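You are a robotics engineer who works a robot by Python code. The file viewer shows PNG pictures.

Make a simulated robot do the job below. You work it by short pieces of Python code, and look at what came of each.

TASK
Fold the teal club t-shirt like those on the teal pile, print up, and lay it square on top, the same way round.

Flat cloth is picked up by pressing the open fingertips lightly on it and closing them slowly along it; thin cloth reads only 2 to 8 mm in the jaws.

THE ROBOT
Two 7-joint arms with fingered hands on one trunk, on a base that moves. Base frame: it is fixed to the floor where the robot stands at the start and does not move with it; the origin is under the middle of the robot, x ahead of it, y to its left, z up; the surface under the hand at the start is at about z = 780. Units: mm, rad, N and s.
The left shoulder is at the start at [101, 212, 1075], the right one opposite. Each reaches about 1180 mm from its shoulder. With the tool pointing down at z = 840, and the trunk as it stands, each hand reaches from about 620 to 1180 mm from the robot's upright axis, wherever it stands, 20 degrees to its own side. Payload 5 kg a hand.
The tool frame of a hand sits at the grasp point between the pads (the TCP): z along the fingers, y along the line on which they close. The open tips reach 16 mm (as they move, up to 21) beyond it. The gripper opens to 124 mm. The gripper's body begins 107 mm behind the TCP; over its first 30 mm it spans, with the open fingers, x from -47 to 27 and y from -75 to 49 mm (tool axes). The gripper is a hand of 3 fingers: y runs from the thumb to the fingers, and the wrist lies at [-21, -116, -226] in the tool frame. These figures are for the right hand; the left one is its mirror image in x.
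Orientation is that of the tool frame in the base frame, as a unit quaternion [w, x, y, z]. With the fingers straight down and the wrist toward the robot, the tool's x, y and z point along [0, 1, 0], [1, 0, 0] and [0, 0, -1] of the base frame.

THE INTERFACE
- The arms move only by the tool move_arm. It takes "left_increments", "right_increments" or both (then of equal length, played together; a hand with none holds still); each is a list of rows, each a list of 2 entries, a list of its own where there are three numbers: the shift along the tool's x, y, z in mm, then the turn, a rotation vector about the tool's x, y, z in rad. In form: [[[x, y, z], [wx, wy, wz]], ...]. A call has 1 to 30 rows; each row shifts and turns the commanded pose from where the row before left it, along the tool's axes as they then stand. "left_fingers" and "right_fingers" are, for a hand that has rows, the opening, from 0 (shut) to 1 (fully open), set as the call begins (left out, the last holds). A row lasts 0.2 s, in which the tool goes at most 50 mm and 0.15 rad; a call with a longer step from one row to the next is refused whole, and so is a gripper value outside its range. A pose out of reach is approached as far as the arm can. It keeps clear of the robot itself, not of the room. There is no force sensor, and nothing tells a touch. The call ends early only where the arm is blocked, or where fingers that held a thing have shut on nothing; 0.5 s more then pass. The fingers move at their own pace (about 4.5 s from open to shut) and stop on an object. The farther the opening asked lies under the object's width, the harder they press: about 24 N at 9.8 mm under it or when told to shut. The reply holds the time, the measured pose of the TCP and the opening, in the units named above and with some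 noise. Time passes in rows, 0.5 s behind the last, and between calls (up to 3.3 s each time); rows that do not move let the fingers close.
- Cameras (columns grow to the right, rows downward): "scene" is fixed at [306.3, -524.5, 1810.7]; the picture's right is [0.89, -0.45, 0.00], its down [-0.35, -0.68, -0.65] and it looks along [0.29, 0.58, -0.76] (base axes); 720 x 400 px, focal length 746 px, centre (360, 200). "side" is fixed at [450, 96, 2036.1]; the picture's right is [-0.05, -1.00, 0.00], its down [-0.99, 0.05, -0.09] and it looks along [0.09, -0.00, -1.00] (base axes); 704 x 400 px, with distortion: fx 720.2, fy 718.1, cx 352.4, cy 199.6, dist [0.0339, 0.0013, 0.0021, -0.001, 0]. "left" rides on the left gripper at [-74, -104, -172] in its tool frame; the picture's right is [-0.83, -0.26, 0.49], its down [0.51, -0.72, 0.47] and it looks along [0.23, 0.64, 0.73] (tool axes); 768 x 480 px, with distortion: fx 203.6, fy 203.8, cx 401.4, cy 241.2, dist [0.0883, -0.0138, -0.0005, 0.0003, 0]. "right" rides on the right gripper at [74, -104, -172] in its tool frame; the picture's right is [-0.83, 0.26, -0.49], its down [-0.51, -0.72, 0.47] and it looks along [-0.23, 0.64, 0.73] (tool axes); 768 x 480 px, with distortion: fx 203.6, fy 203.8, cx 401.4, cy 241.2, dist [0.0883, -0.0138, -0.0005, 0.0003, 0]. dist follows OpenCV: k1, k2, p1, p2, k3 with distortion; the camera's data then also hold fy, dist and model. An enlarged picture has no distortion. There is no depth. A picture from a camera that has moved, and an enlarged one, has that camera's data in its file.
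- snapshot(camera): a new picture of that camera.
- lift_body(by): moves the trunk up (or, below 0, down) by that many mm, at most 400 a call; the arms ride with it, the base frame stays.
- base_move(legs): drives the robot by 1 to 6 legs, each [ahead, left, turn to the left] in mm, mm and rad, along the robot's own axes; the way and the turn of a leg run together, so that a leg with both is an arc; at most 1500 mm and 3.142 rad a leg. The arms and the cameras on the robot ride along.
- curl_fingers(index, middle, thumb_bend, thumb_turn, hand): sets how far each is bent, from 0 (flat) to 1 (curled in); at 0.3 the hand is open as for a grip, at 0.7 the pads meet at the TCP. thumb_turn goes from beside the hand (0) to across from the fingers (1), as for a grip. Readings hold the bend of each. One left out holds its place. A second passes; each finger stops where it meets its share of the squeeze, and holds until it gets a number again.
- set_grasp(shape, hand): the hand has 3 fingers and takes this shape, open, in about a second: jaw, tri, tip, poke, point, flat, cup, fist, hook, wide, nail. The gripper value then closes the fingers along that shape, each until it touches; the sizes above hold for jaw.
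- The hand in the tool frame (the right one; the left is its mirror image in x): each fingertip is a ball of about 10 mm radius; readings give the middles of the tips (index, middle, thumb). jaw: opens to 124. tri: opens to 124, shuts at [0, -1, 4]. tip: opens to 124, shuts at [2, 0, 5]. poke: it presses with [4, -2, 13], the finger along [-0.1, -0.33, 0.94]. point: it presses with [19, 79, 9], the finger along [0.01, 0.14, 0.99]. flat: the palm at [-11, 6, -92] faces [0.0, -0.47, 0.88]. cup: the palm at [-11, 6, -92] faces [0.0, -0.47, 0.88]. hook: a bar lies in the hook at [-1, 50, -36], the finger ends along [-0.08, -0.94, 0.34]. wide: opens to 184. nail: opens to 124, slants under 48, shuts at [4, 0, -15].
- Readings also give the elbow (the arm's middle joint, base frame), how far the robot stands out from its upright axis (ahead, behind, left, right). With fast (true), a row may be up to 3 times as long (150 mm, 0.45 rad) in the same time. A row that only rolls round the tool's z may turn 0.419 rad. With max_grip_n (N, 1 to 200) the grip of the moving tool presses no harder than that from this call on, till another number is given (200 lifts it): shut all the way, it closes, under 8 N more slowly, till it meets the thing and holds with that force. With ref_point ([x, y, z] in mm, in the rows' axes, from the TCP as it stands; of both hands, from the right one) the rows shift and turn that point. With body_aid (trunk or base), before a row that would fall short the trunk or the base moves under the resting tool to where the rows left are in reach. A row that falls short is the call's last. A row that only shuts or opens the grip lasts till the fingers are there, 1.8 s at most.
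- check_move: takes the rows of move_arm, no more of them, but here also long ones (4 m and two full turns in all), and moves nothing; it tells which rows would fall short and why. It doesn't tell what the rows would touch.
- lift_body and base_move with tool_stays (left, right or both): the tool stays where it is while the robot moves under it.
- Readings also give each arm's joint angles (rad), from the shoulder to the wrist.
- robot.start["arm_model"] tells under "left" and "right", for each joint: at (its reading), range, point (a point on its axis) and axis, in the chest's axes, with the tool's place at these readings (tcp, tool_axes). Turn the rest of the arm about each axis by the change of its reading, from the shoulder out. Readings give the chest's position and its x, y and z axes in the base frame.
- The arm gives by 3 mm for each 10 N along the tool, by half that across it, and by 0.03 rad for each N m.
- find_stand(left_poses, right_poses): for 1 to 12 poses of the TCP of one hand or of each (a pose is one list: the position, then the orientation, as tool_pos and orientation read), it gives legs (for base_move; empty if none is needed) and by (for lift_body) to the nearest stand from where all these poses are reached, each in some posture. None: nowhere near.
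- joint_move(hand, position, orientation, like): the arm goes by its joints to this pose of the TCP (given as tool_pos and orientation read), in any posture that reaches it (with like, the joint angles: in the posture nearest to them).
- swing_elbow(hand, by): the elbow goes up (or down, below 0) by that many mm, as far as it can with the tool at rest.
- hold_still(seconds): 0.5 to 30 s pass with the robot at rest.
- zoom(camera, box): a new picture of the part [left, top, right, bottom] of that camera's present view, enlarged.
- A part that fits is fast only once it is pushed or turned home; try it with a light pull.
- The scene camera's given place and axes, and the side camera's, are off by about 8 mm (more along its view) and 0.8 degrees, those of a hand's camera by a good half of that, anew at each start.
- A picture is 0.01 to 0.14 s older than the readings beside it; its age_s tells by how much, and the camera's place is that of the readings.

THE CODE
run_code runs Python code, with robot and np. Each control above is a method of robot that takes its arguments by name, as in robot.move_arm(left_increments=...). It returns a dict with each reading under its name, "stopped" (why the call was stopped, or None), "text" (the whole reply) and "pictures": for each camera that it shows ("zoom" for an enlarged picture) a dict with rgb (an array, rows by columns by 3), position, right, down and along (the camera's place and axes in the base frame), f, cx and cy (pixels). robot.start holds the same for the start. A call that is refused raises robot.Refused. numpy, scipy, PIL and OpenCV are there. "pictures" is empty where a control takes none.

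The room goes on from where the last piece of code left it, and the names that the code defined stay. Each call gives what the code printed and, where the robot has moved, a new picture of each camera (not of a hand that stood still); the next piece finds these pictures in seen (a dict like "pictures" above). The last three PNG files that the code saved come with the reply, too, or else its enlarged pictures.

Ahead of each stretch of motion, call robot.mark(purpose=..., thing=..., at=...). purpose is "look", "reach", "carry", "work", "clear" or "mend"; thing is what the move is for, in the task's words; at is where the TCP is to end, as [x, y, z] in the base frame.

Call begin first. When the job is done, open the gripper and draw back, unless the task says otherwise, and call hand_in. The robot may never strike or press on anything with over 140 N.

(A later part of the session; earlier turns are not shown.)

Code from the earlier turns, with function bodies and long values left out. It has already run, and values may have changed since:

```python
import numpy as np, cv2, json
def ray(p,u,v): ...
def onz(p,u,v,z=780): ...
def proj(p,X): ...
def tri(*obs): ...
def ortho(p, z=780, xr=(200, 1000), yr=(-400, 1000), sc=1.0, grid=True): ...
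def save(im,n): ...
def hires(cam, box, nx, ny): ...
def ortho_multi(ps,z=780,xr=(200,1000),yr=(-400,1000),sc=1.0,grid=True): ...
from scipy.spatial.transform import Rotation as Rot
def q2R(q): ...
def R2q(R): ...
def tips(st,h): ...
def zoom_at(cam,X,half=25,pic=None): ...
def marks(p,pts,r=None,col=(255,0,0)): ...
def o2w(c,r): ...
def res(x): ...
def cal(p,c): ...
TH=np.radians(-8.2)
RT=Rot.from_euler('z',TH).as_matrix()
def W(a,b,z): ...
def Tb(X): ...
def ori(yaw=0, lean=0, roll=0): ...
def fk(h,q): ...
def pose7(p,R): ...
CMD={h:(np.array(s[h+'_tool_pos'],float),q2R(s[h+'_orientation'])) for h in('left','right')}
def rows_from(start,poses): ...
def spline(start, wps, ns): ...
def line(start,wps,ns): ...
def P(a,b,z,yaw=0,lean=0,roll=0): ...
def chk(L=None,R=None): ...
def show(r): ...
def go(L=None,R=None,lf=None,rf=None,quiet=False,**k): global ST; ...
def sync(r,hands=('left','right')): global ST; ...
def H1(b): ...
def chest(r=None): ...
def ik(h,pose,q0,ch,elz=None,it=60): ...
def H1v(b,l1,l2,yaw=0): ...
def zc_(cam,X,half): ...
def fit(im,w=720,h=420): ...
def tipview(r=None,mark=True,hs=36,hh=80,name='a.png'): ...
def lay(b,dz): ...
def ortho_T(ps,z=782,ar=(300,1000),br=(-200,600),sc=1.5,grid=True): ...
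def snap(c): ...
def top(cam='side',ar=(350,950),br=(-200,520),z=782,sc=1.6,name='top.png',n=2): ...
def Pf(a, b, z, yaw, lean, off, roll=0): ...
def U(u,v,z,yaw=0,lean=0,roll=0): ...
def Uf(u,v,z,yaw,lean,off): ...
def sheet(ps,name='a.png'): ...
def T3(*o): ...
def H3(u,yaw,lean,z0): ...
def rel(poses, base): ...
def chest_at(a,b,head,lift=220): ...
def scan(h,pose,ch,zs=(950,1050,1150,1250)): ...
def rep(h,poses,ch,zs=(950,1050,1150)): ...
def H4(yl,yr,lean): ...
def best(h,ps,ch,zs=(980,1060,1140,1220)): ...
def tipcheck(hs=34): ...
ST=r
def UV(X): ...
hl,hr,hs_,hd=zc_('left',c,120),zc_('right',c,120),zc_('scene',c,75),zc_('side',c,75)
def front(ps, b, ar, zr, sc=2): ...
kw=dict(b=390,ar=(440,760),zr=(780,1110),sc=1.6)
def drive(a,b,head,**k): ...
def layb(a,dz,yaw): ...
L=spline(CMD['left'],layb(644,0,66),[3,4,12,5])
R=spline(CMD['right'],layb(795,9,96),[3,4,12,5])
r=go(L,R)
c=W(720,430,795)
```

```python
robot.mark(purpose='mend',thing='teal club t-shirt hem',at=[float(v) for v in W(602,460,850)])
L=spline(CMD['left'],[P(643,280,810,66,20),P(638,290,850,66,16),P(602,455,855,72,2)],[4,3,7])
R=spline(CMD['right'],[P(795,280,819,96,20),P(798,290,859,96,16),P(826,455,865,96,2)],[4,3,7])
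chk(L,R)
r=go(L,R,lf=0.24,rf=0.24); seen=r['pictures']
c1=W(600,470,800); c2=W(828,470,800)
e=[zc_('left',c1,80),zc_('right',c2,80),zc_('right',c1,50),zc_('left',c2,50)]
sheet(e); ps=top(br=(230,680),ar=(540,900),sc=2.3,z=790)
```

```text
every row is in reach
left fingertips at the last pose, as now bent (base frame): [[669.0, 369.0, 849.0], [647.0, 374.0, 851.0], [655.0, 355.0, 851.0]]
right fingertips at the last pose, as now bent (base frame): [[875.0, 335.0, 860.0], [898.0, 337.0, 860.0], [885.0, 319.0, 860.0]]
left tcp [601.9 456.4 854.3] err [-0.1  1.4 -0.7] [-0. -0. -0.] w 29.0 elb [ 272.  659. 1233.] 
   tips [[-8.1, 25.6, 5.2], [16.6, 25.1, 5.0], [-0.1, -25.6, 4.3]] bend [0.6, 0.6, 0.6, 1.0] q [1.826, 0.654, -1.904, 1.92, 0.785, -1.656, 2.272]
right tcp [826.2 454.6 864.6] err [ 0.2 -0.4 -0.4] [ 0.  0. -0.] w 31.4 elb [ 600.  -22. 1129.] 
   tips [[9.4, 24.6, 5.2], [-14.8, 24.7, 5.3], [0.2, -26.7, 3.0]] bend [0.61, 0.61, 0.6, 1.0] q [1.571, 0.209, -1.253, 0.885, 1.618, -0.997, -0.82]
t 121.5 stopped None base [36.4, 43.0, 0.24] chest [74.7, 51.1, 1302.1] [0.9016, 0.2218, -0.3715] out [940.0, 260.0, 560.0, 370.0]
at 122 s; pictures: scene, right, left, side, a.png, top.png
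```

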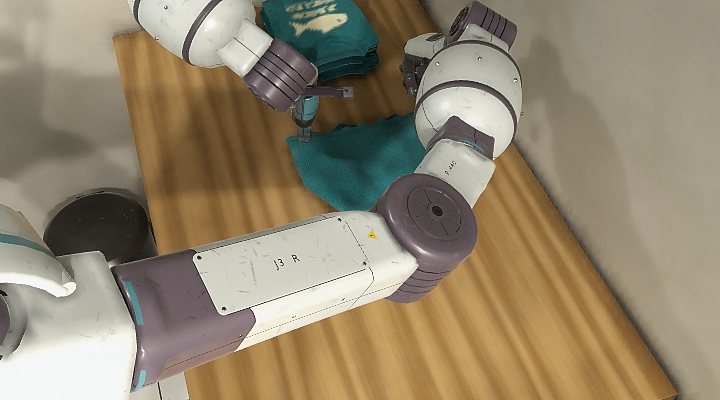

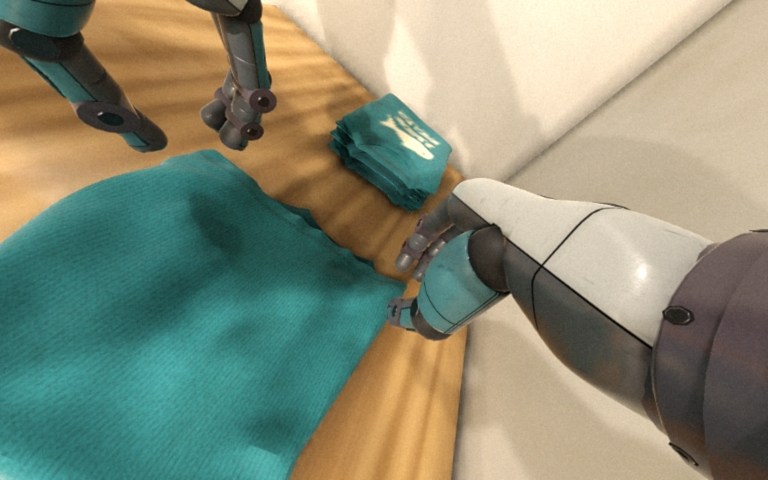

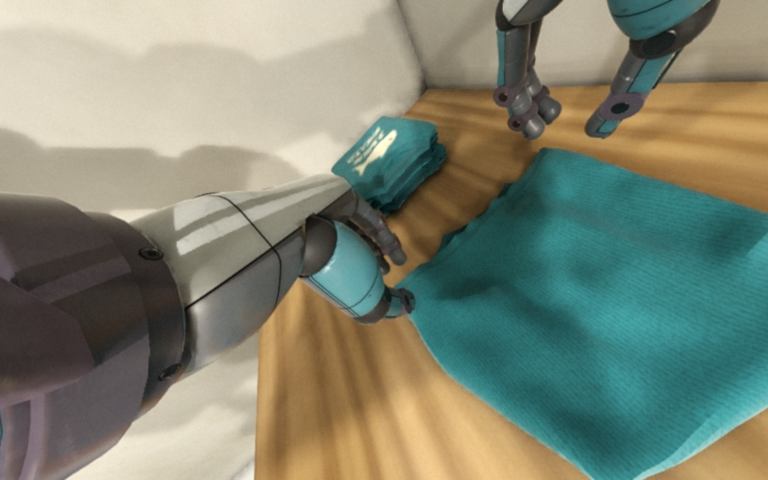

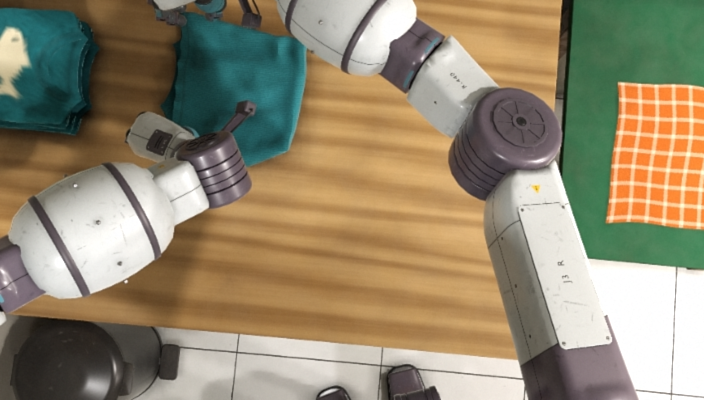

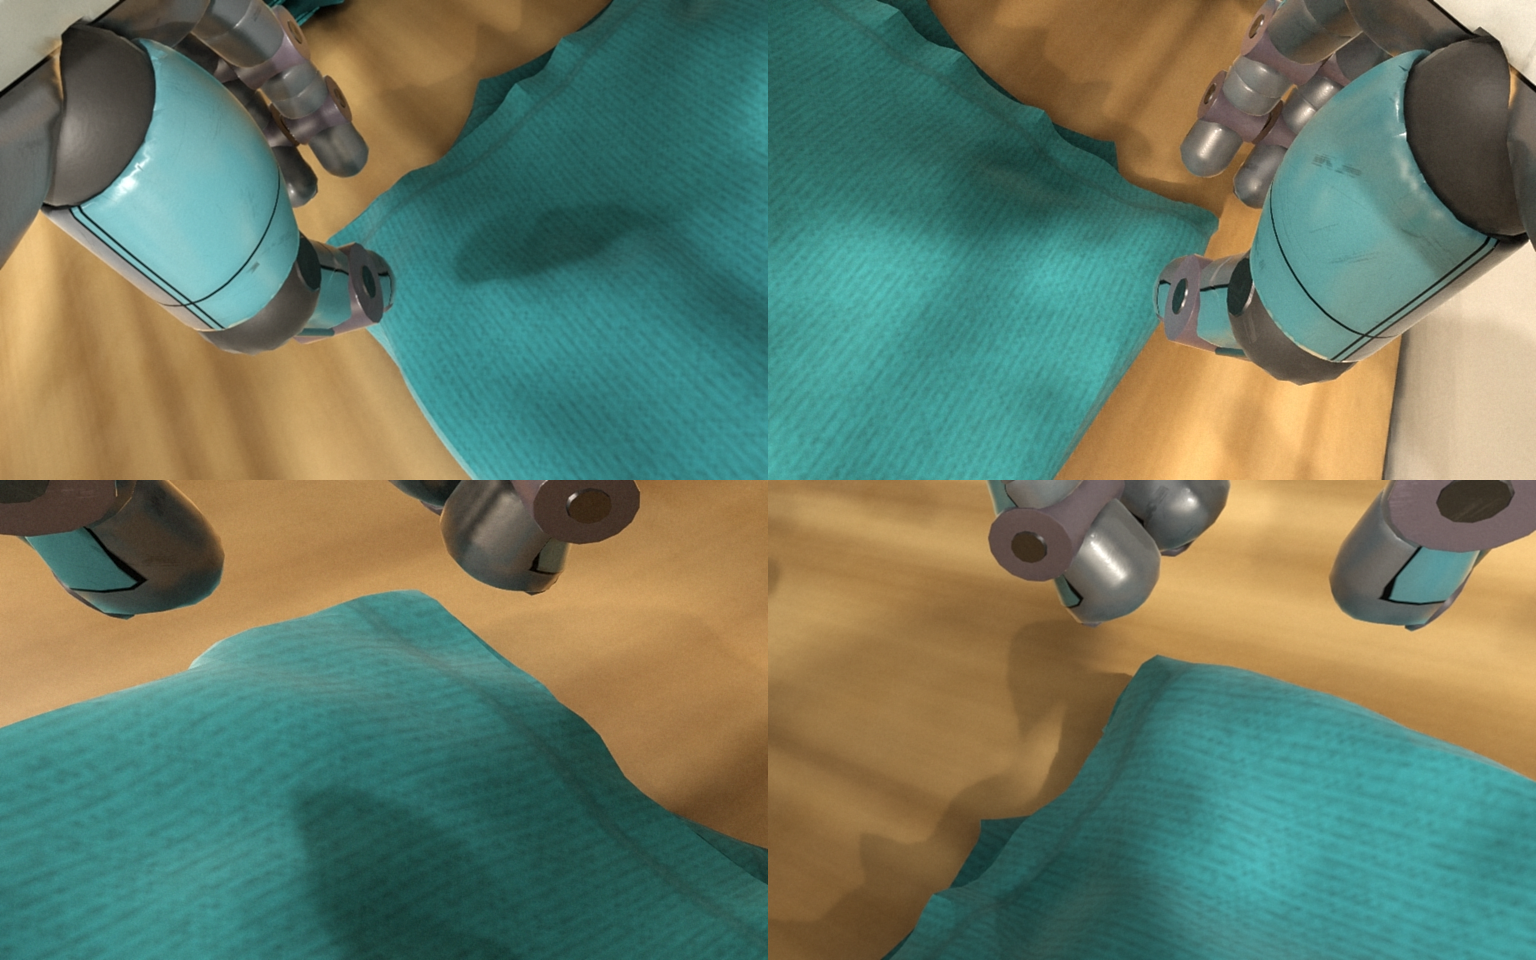

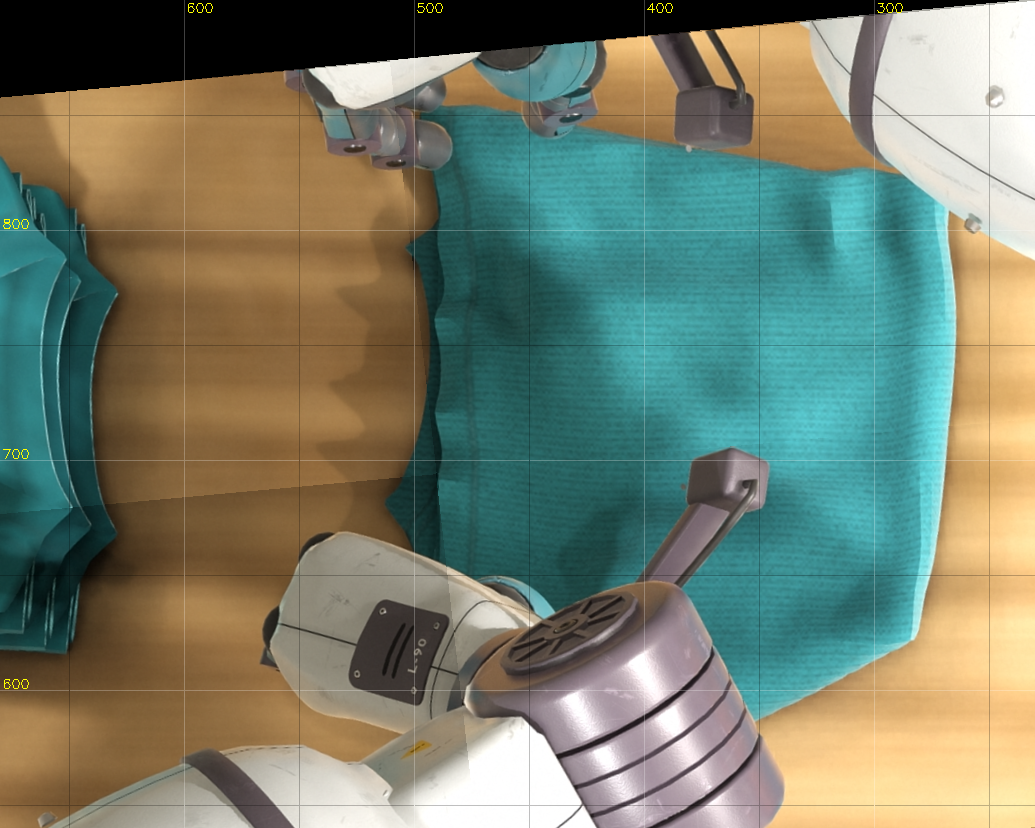

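```python
L=spline(CMD['left'],[P(602,459,822,72,1),P(602,460,804,72,1)],[3,4]); R=spline(CMD['right'],[P(824,459,831,96,1),P(824,460,812,96,1)],[3,4])
r=go(L,R)
r=go([L[-1]]*8,[R[-1]]*8,lf=0,rf=0); seen=r['pictures']
e=[zc_('left',c1,80),zc_('right',c2,80),zc_('right',c1,50),zc_('left',c2,50)]
sheet(e)
```

```text
left tcp [601.9 460.7 804.1] err [-0.1  0.7  0.1] [-0.  0.  0.] w 29.0 elb [ 273.  653. 1207.] 
   tips [[-8.1, 25.6, 5.2], [16.6, 25.1, 5.0], [-0.1, -25.6, 4.3]] bend [0.6, 0.6, 0.6, 1.0] q [1.759, 0.641, -1.923, 1.855, 0.742, -1.593, 2.278]
right tcp [823.5 460.  812.5] err [-0.5 -0.   0.5] [-0.  0. -0.] w 31.4 elb [ 585.    2. 1108.] 
   tips [[9.4, 24.6, 5.2], [-14.8, 24.7, 5.3], [0.2, -26.7, 3.0]] bend [0.61, 0.61, 0.6, 1.0] q [1.524, 0.152, -1.244, 0.778, 1.602, -0.969, -0.894]
t 124.0 stopped None base [36.4, 43.0, 0.24] chest [74.2, 51.7, 1302.9] [0.9021, 0.2218, -0.3703] out [940.0, 260.0, 560.0, 340.0]
left tcp [602.1 460.5 804.4] err [0.1 0.5 0.4] [-0.  0.  0.] w 0.0 elb [ 273.  653. 1207.] 
   tips [[-9.9, 2.9, 4.7], [16.5, 1.0, 5.0], [0.3, -11.1, 3.8]] bend [0.7, 0.71, 0.7, 1.0] q [1.761, 0.641, -1.922, 1.855, 0.744, -1.593, 2.278]
right tcp [823.6 459.9 812.6] err [-0.4 -0.1  0.6] [-0.  0. -0.] w 0.0 elb [ 586.    1. 1108.] 
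   tips [[5.5, 8.5, 5.9], [-15.6, 1.3, 5.5], [-0.7, -7.0, 3.5]] bend [0.69, 0.71, 0.7, 1.0] q [1.524, 0.154, -1.244, 0.778, 1.602, -0.969, -0.894]
t 127.6 stopped None base [36.4, 43.0, 0.24] chest [74.2, 51.6, 1302.9] [0.9021, 0.2218, -0.3702] out [940.0, 260.0, 560.0, 340.0]
at 128 s; pictures: scene, right, left, side, a.png
```

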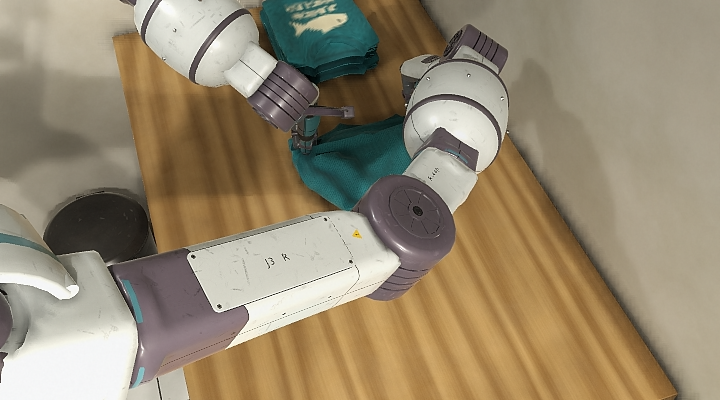

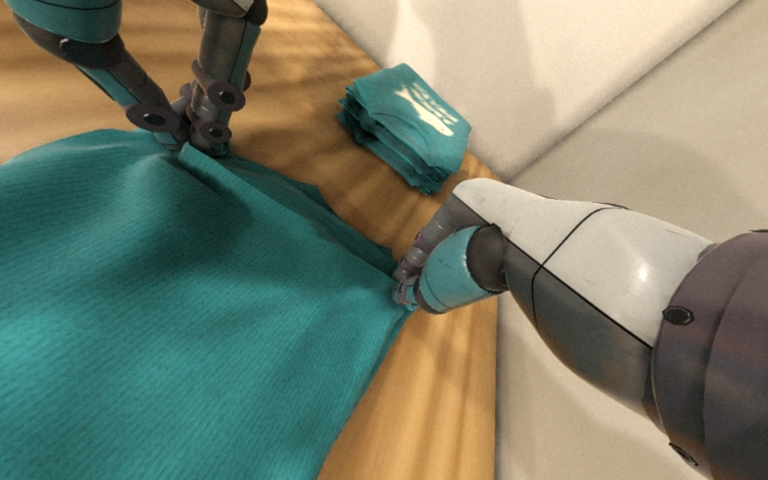

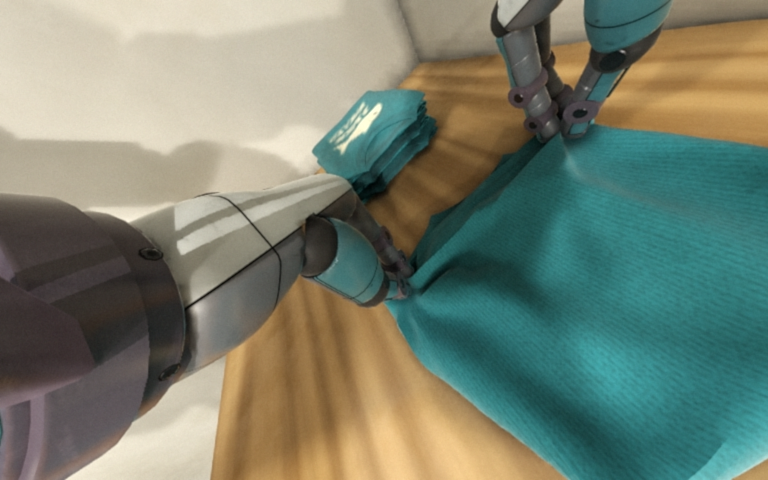

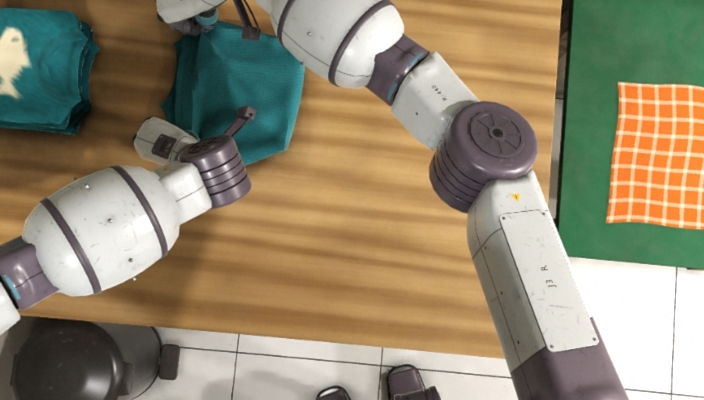

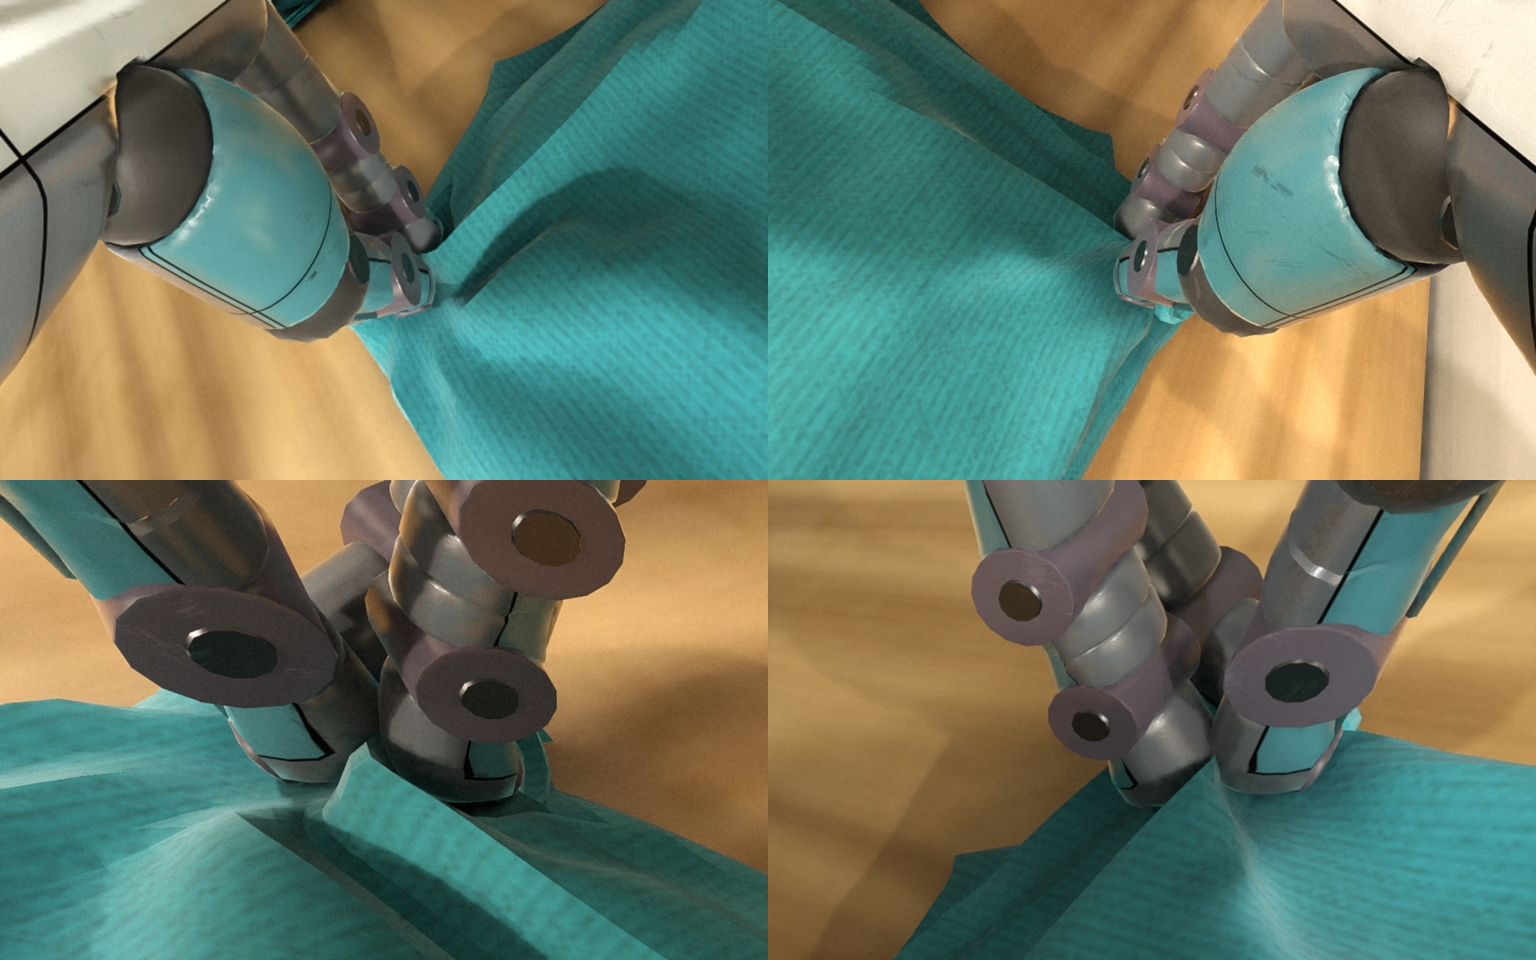

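```python
robot.mark(purpose='mend',thing='teal club t-shirt hem',at=[float(v) for v in W(603,290,970)])
L=spline(CMD['left'],[P(602,455,830,72,2),P(602,390,905,66,8),P(603,290,970,52,15)],[2,4,6])
R=spline(CMD['right'],[P(824,455,838,96,2),P(824,390,913,96,8),P(823,290,978,94,15)],[2,4,6])
chk(L+[P(603,150,890,45,15),P(603,85,815,42,20),P(603,30,815,42,10)],R+[P(823,150,898,92,20),P(823,85,823,92,25),P(823,30,823,92,10)])
r=go(L,R); seen=r['pictures']
c=W(715,370,830)
sheet([zc_('left',c,150),zc_('right',c,150),zc_('scene',c,90),zc_('side',c,110)])
```

```text
every row is in reach
left fingertips at the last pose, as now bent (base frame): [[610.0, -63.0, 811.0], [594.0, -42.0, 811.0], [593.0, -62.0, 809.0]]
right fingertips at the last pose, as now bent (base frame): [[814.0, -78.0, 818.0], [835.0, -86.0, 818.0], [819.0, -93.0, 818.0]]
left tcp [603.3 290.7 969.6] err [ 0.3  0.7 -0.4] [ 0. -0. -0.] w 0.0 elb [ 375.  568. 1319.] 
   tips [[-9.9, 2.9, 4.7], [16.5, 1.0, 5.0], [0.3, -11.1, 3.8]] bend [0.7, 0.71, 0.7, 1.0] q [2.033, 0.37, -1.981, 2.138, 0.773, -1.848, 2.335]
right tcp [822.8 290.9 978.1] err [-0.2  0.9  0.1] [-0.   -0.01  0.  ] w 0.0 elb [ 600. -239. 1131.] 
   tips [[5.7, 7.2, 4.7], [-15.6, 1.3, 5.5], [-0.8, -8.2, 4.2]] bend [0.69, 0.71, 0.7, 1.0] q [1.485, 0.658, -1.094, 1.414, 1.765, -0.955, -0.771]
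t 130.6 stopped None base [36.4, 43.1, 0.24] chest [74.5, 52.4, 1302.7] [0.9018, 0.2216, -0.371] out [870.0, 260.0, 440.0, 570.0]
at 131 s; pictures: scene, right, left, side, a.png
```

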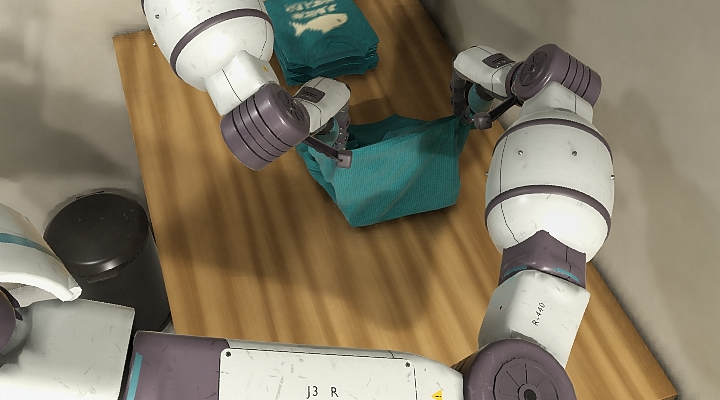

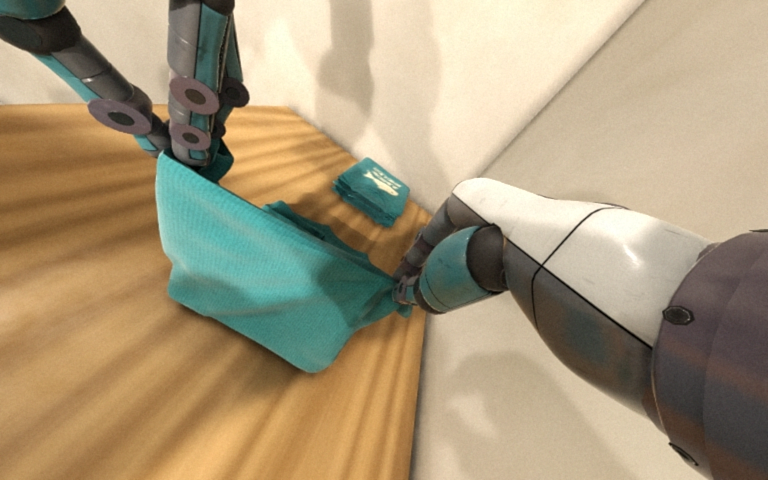

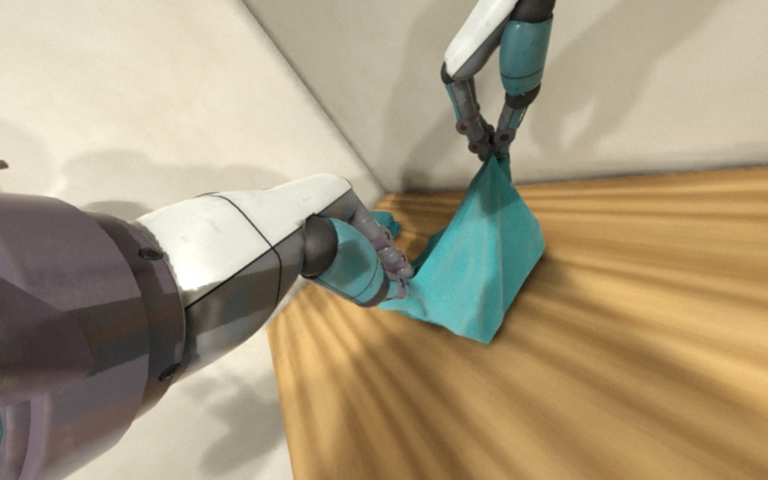

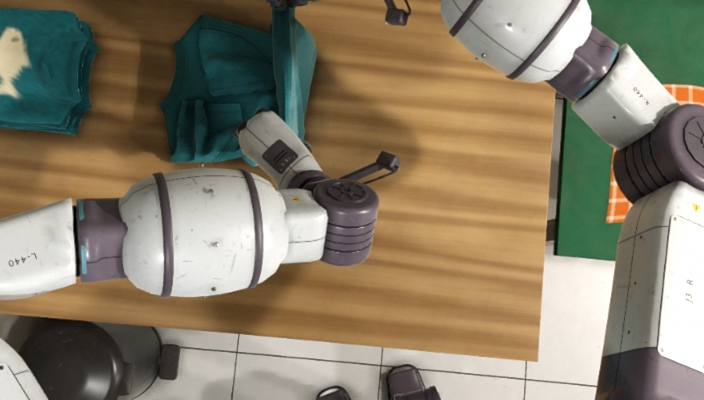

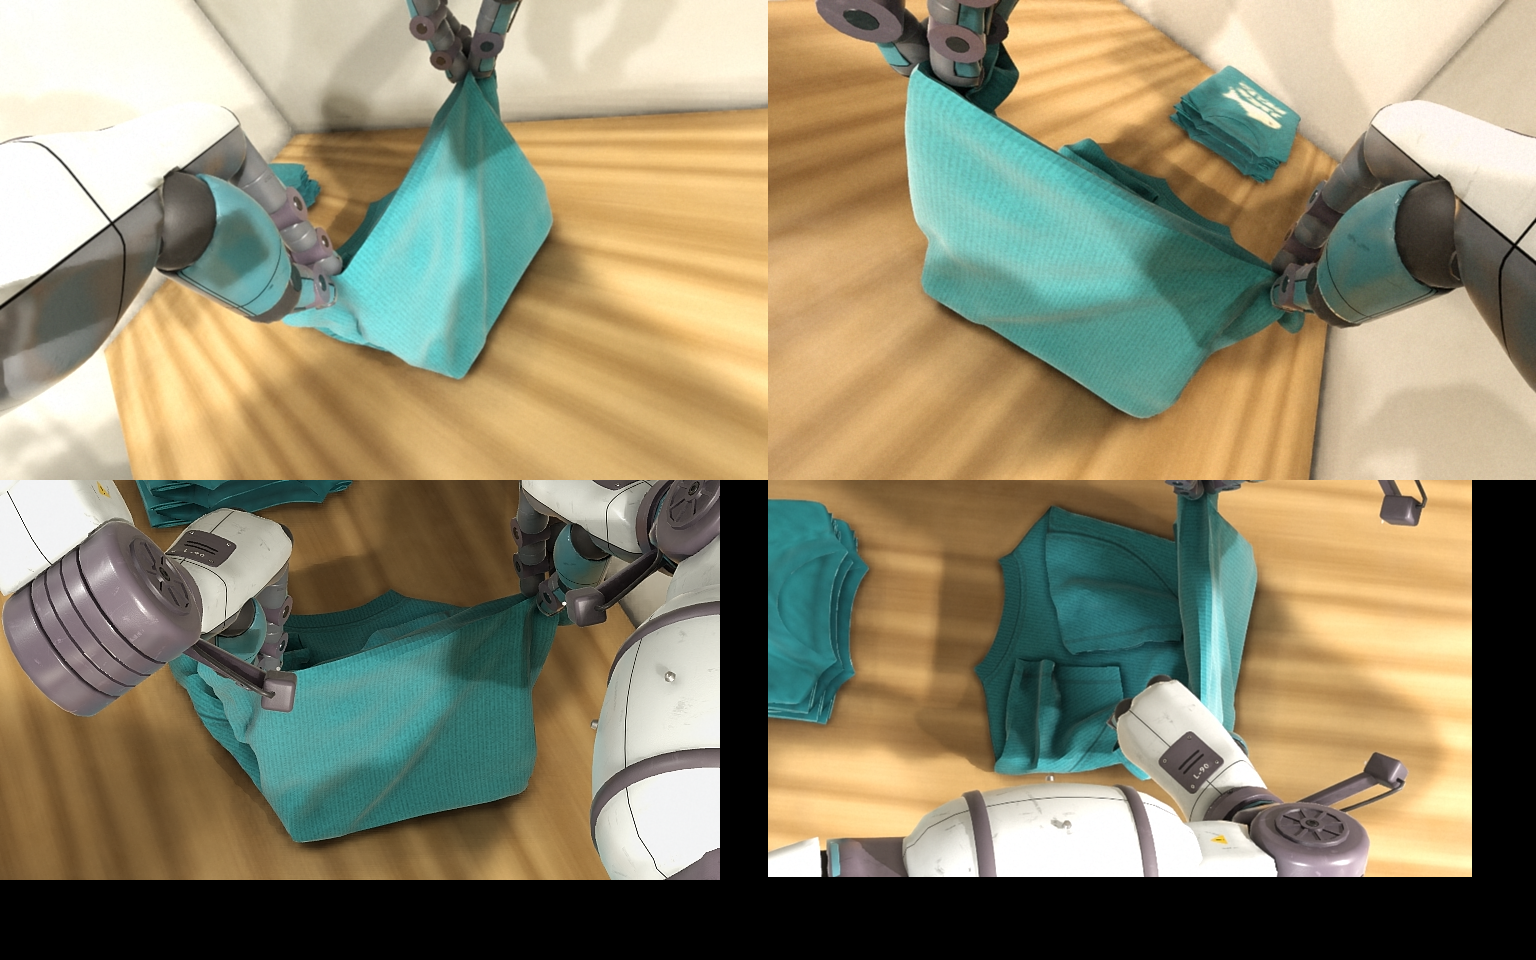

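```python
robot.mark(purpose='mend',thing='teal club t-shirt hem',at=[float(v) for v in W(603,70,810)])
L=spline(CMD['left'],[P(603,160,890,45,15),P(603,92,825,45,20),P(603,68,806,45,22)],[6,4,3])
R=spline(CMD['right'],[P(823,160,898,92,20),P(823,92,833,92,25),P(823,68,814,92,28)],[6,4,3])
r=go(L,R,quiet=True)
f=[0,27,5]
L=spline(CMD['left'],[Pf(608,62,806,45,2,f),Pf(608,25,802,45,-6,f),Pf(608,0,808,45,-6,f),Pf(600,0,880,40,0,f)],[6,4,2,4])
R=spline(CMD['right'],[Pf(823,62,814,92,2,f),Pf(823,25,810,92,-6,f),Pf(823,0,816,92,-6,f),Pf(825,-10,888,92,0,f)],[6,4,2,4])
chk(L,R)
r=go(L,R,lf=0.27,rf=0.27); seen=r['pictures']
ps=top(br=(-60,560),ar=(520,920),sc=2,z=788)
```

```text
every row is in reach
left fingertips at the last pose, as now bent (base frame): [[579.0, -107.0, 880.0], [564.0, -86.0, 880.0], [562.0, -105.0, 881.0]]
right fingertips at the last pose, as now bent (base frame): [[808.0, -146.0, 888.0], [828.0, -154.0, 888.0], [812.0, -162.0, 889.0]]
left tcp [579.9 -17.6 884.9] err [ 0.6 -0.2 -0.1] [ 0.  0. -0.] w 34.1 elb [ 430.  365. 1099.] 
   tips [[-8.7, 25.6, 4.9], [15.7, 26.9, 5.2], [-0.5, -27.5, 3.4]] bend [0.59, 0.59, 0.59, 1.0] q [1.532, -0.066, -1.66, 1.85, 0.607, -2.004, 2.098]
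right tcp [825.7 -37.3 893. ] err [-0.3 -0.3  0. ] [0. 0. 0.] w 33.8 elb [ 508. -431. 1159.] 
   tips [[9.1, 25.8, 5.4], [-15.3, 27.1, 4.5], [-0.1, -28.2, 3.4]] bend [0.59, 0.59, 0.59, 1.0] q [1.295, 1.093, -1.033, 1.541, 1.815, -1.101, -0.984]
t 138.3 stopped None base [36.4, 43.0, 0.24] chest [75.0, 51.5, 1302.2] [0.9015, 0.2217, -0.3718] out [760.0, 260.0, 280.0, 710.0]
at 138 s; pictures: scene, right, left, side, top.png
```

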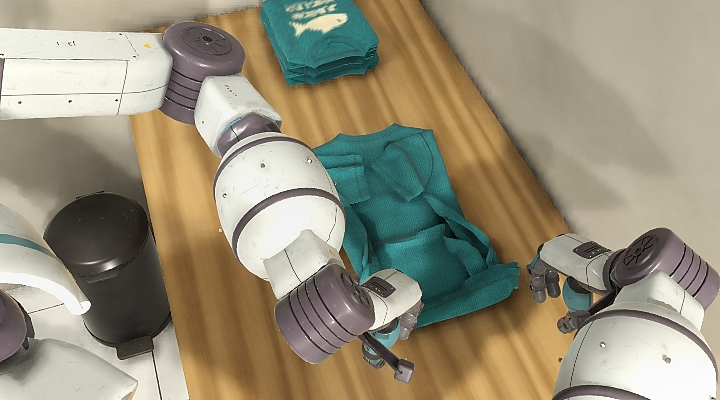

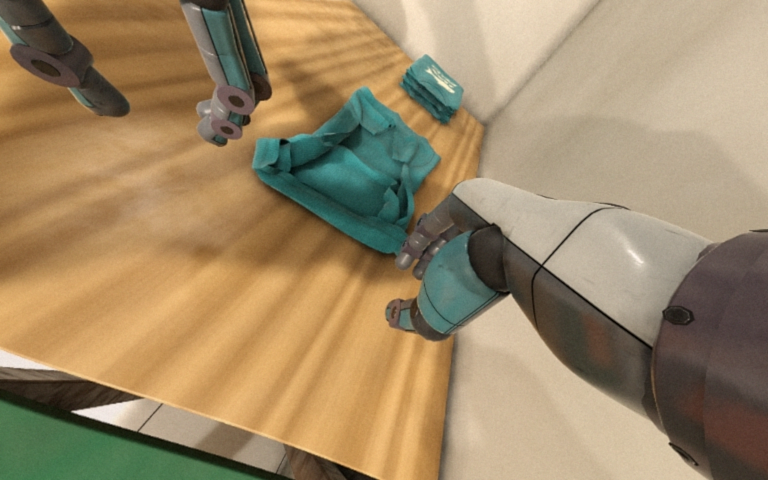

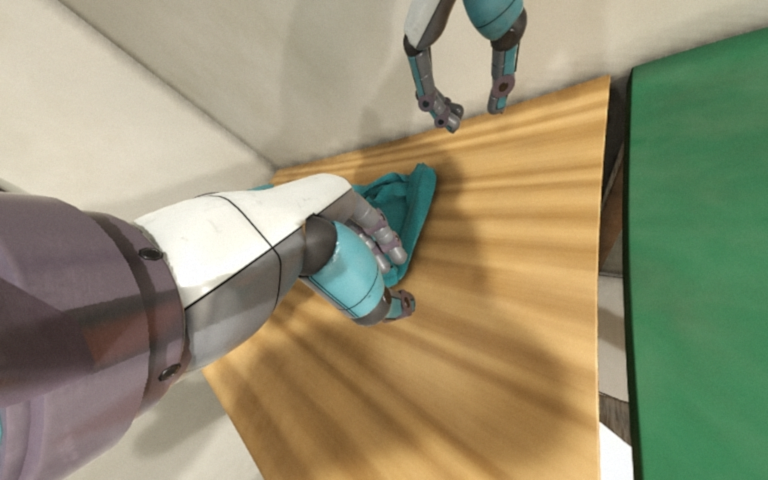

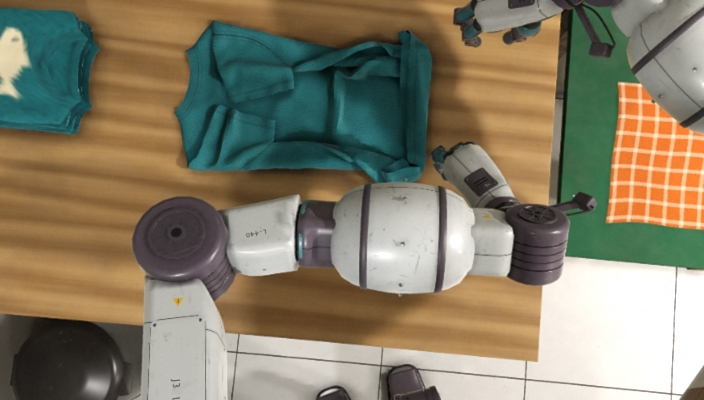

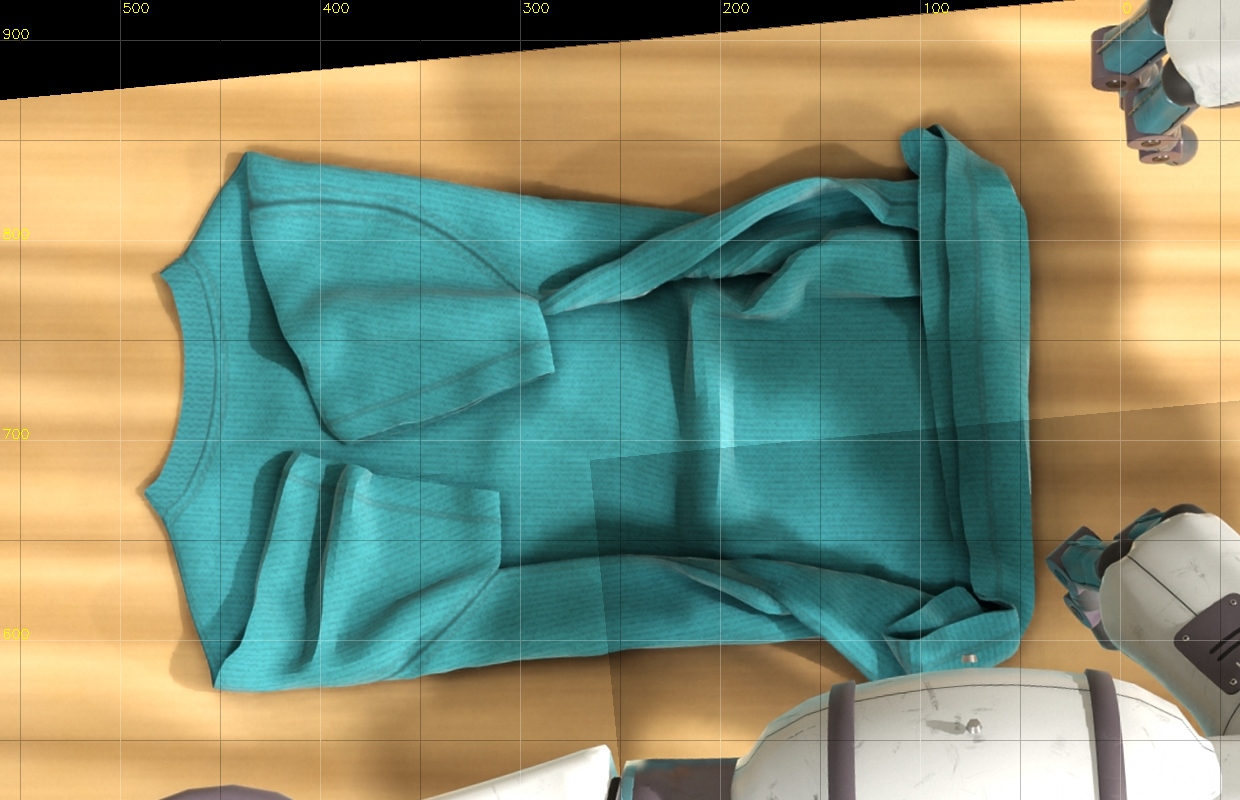

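```python
cn=W(605,100,795); cf=W(825,105,795)
g1=[zc_('side',cf,34),zc_('scene',cf,34),zc_('side',cn,34),zc_('right',cn,40)]
sheet(g1,'a.png')
g2=[zc_('right',W(780,110,795),50),zc_('left',W(800,100,795),40),zc_('scene',W(740,170,795),60),zc_('scene',W(720,380,795),55)]
sheet(g2,'b.png')
```

```text
at 138 s; pictures: a.png, b.png
```

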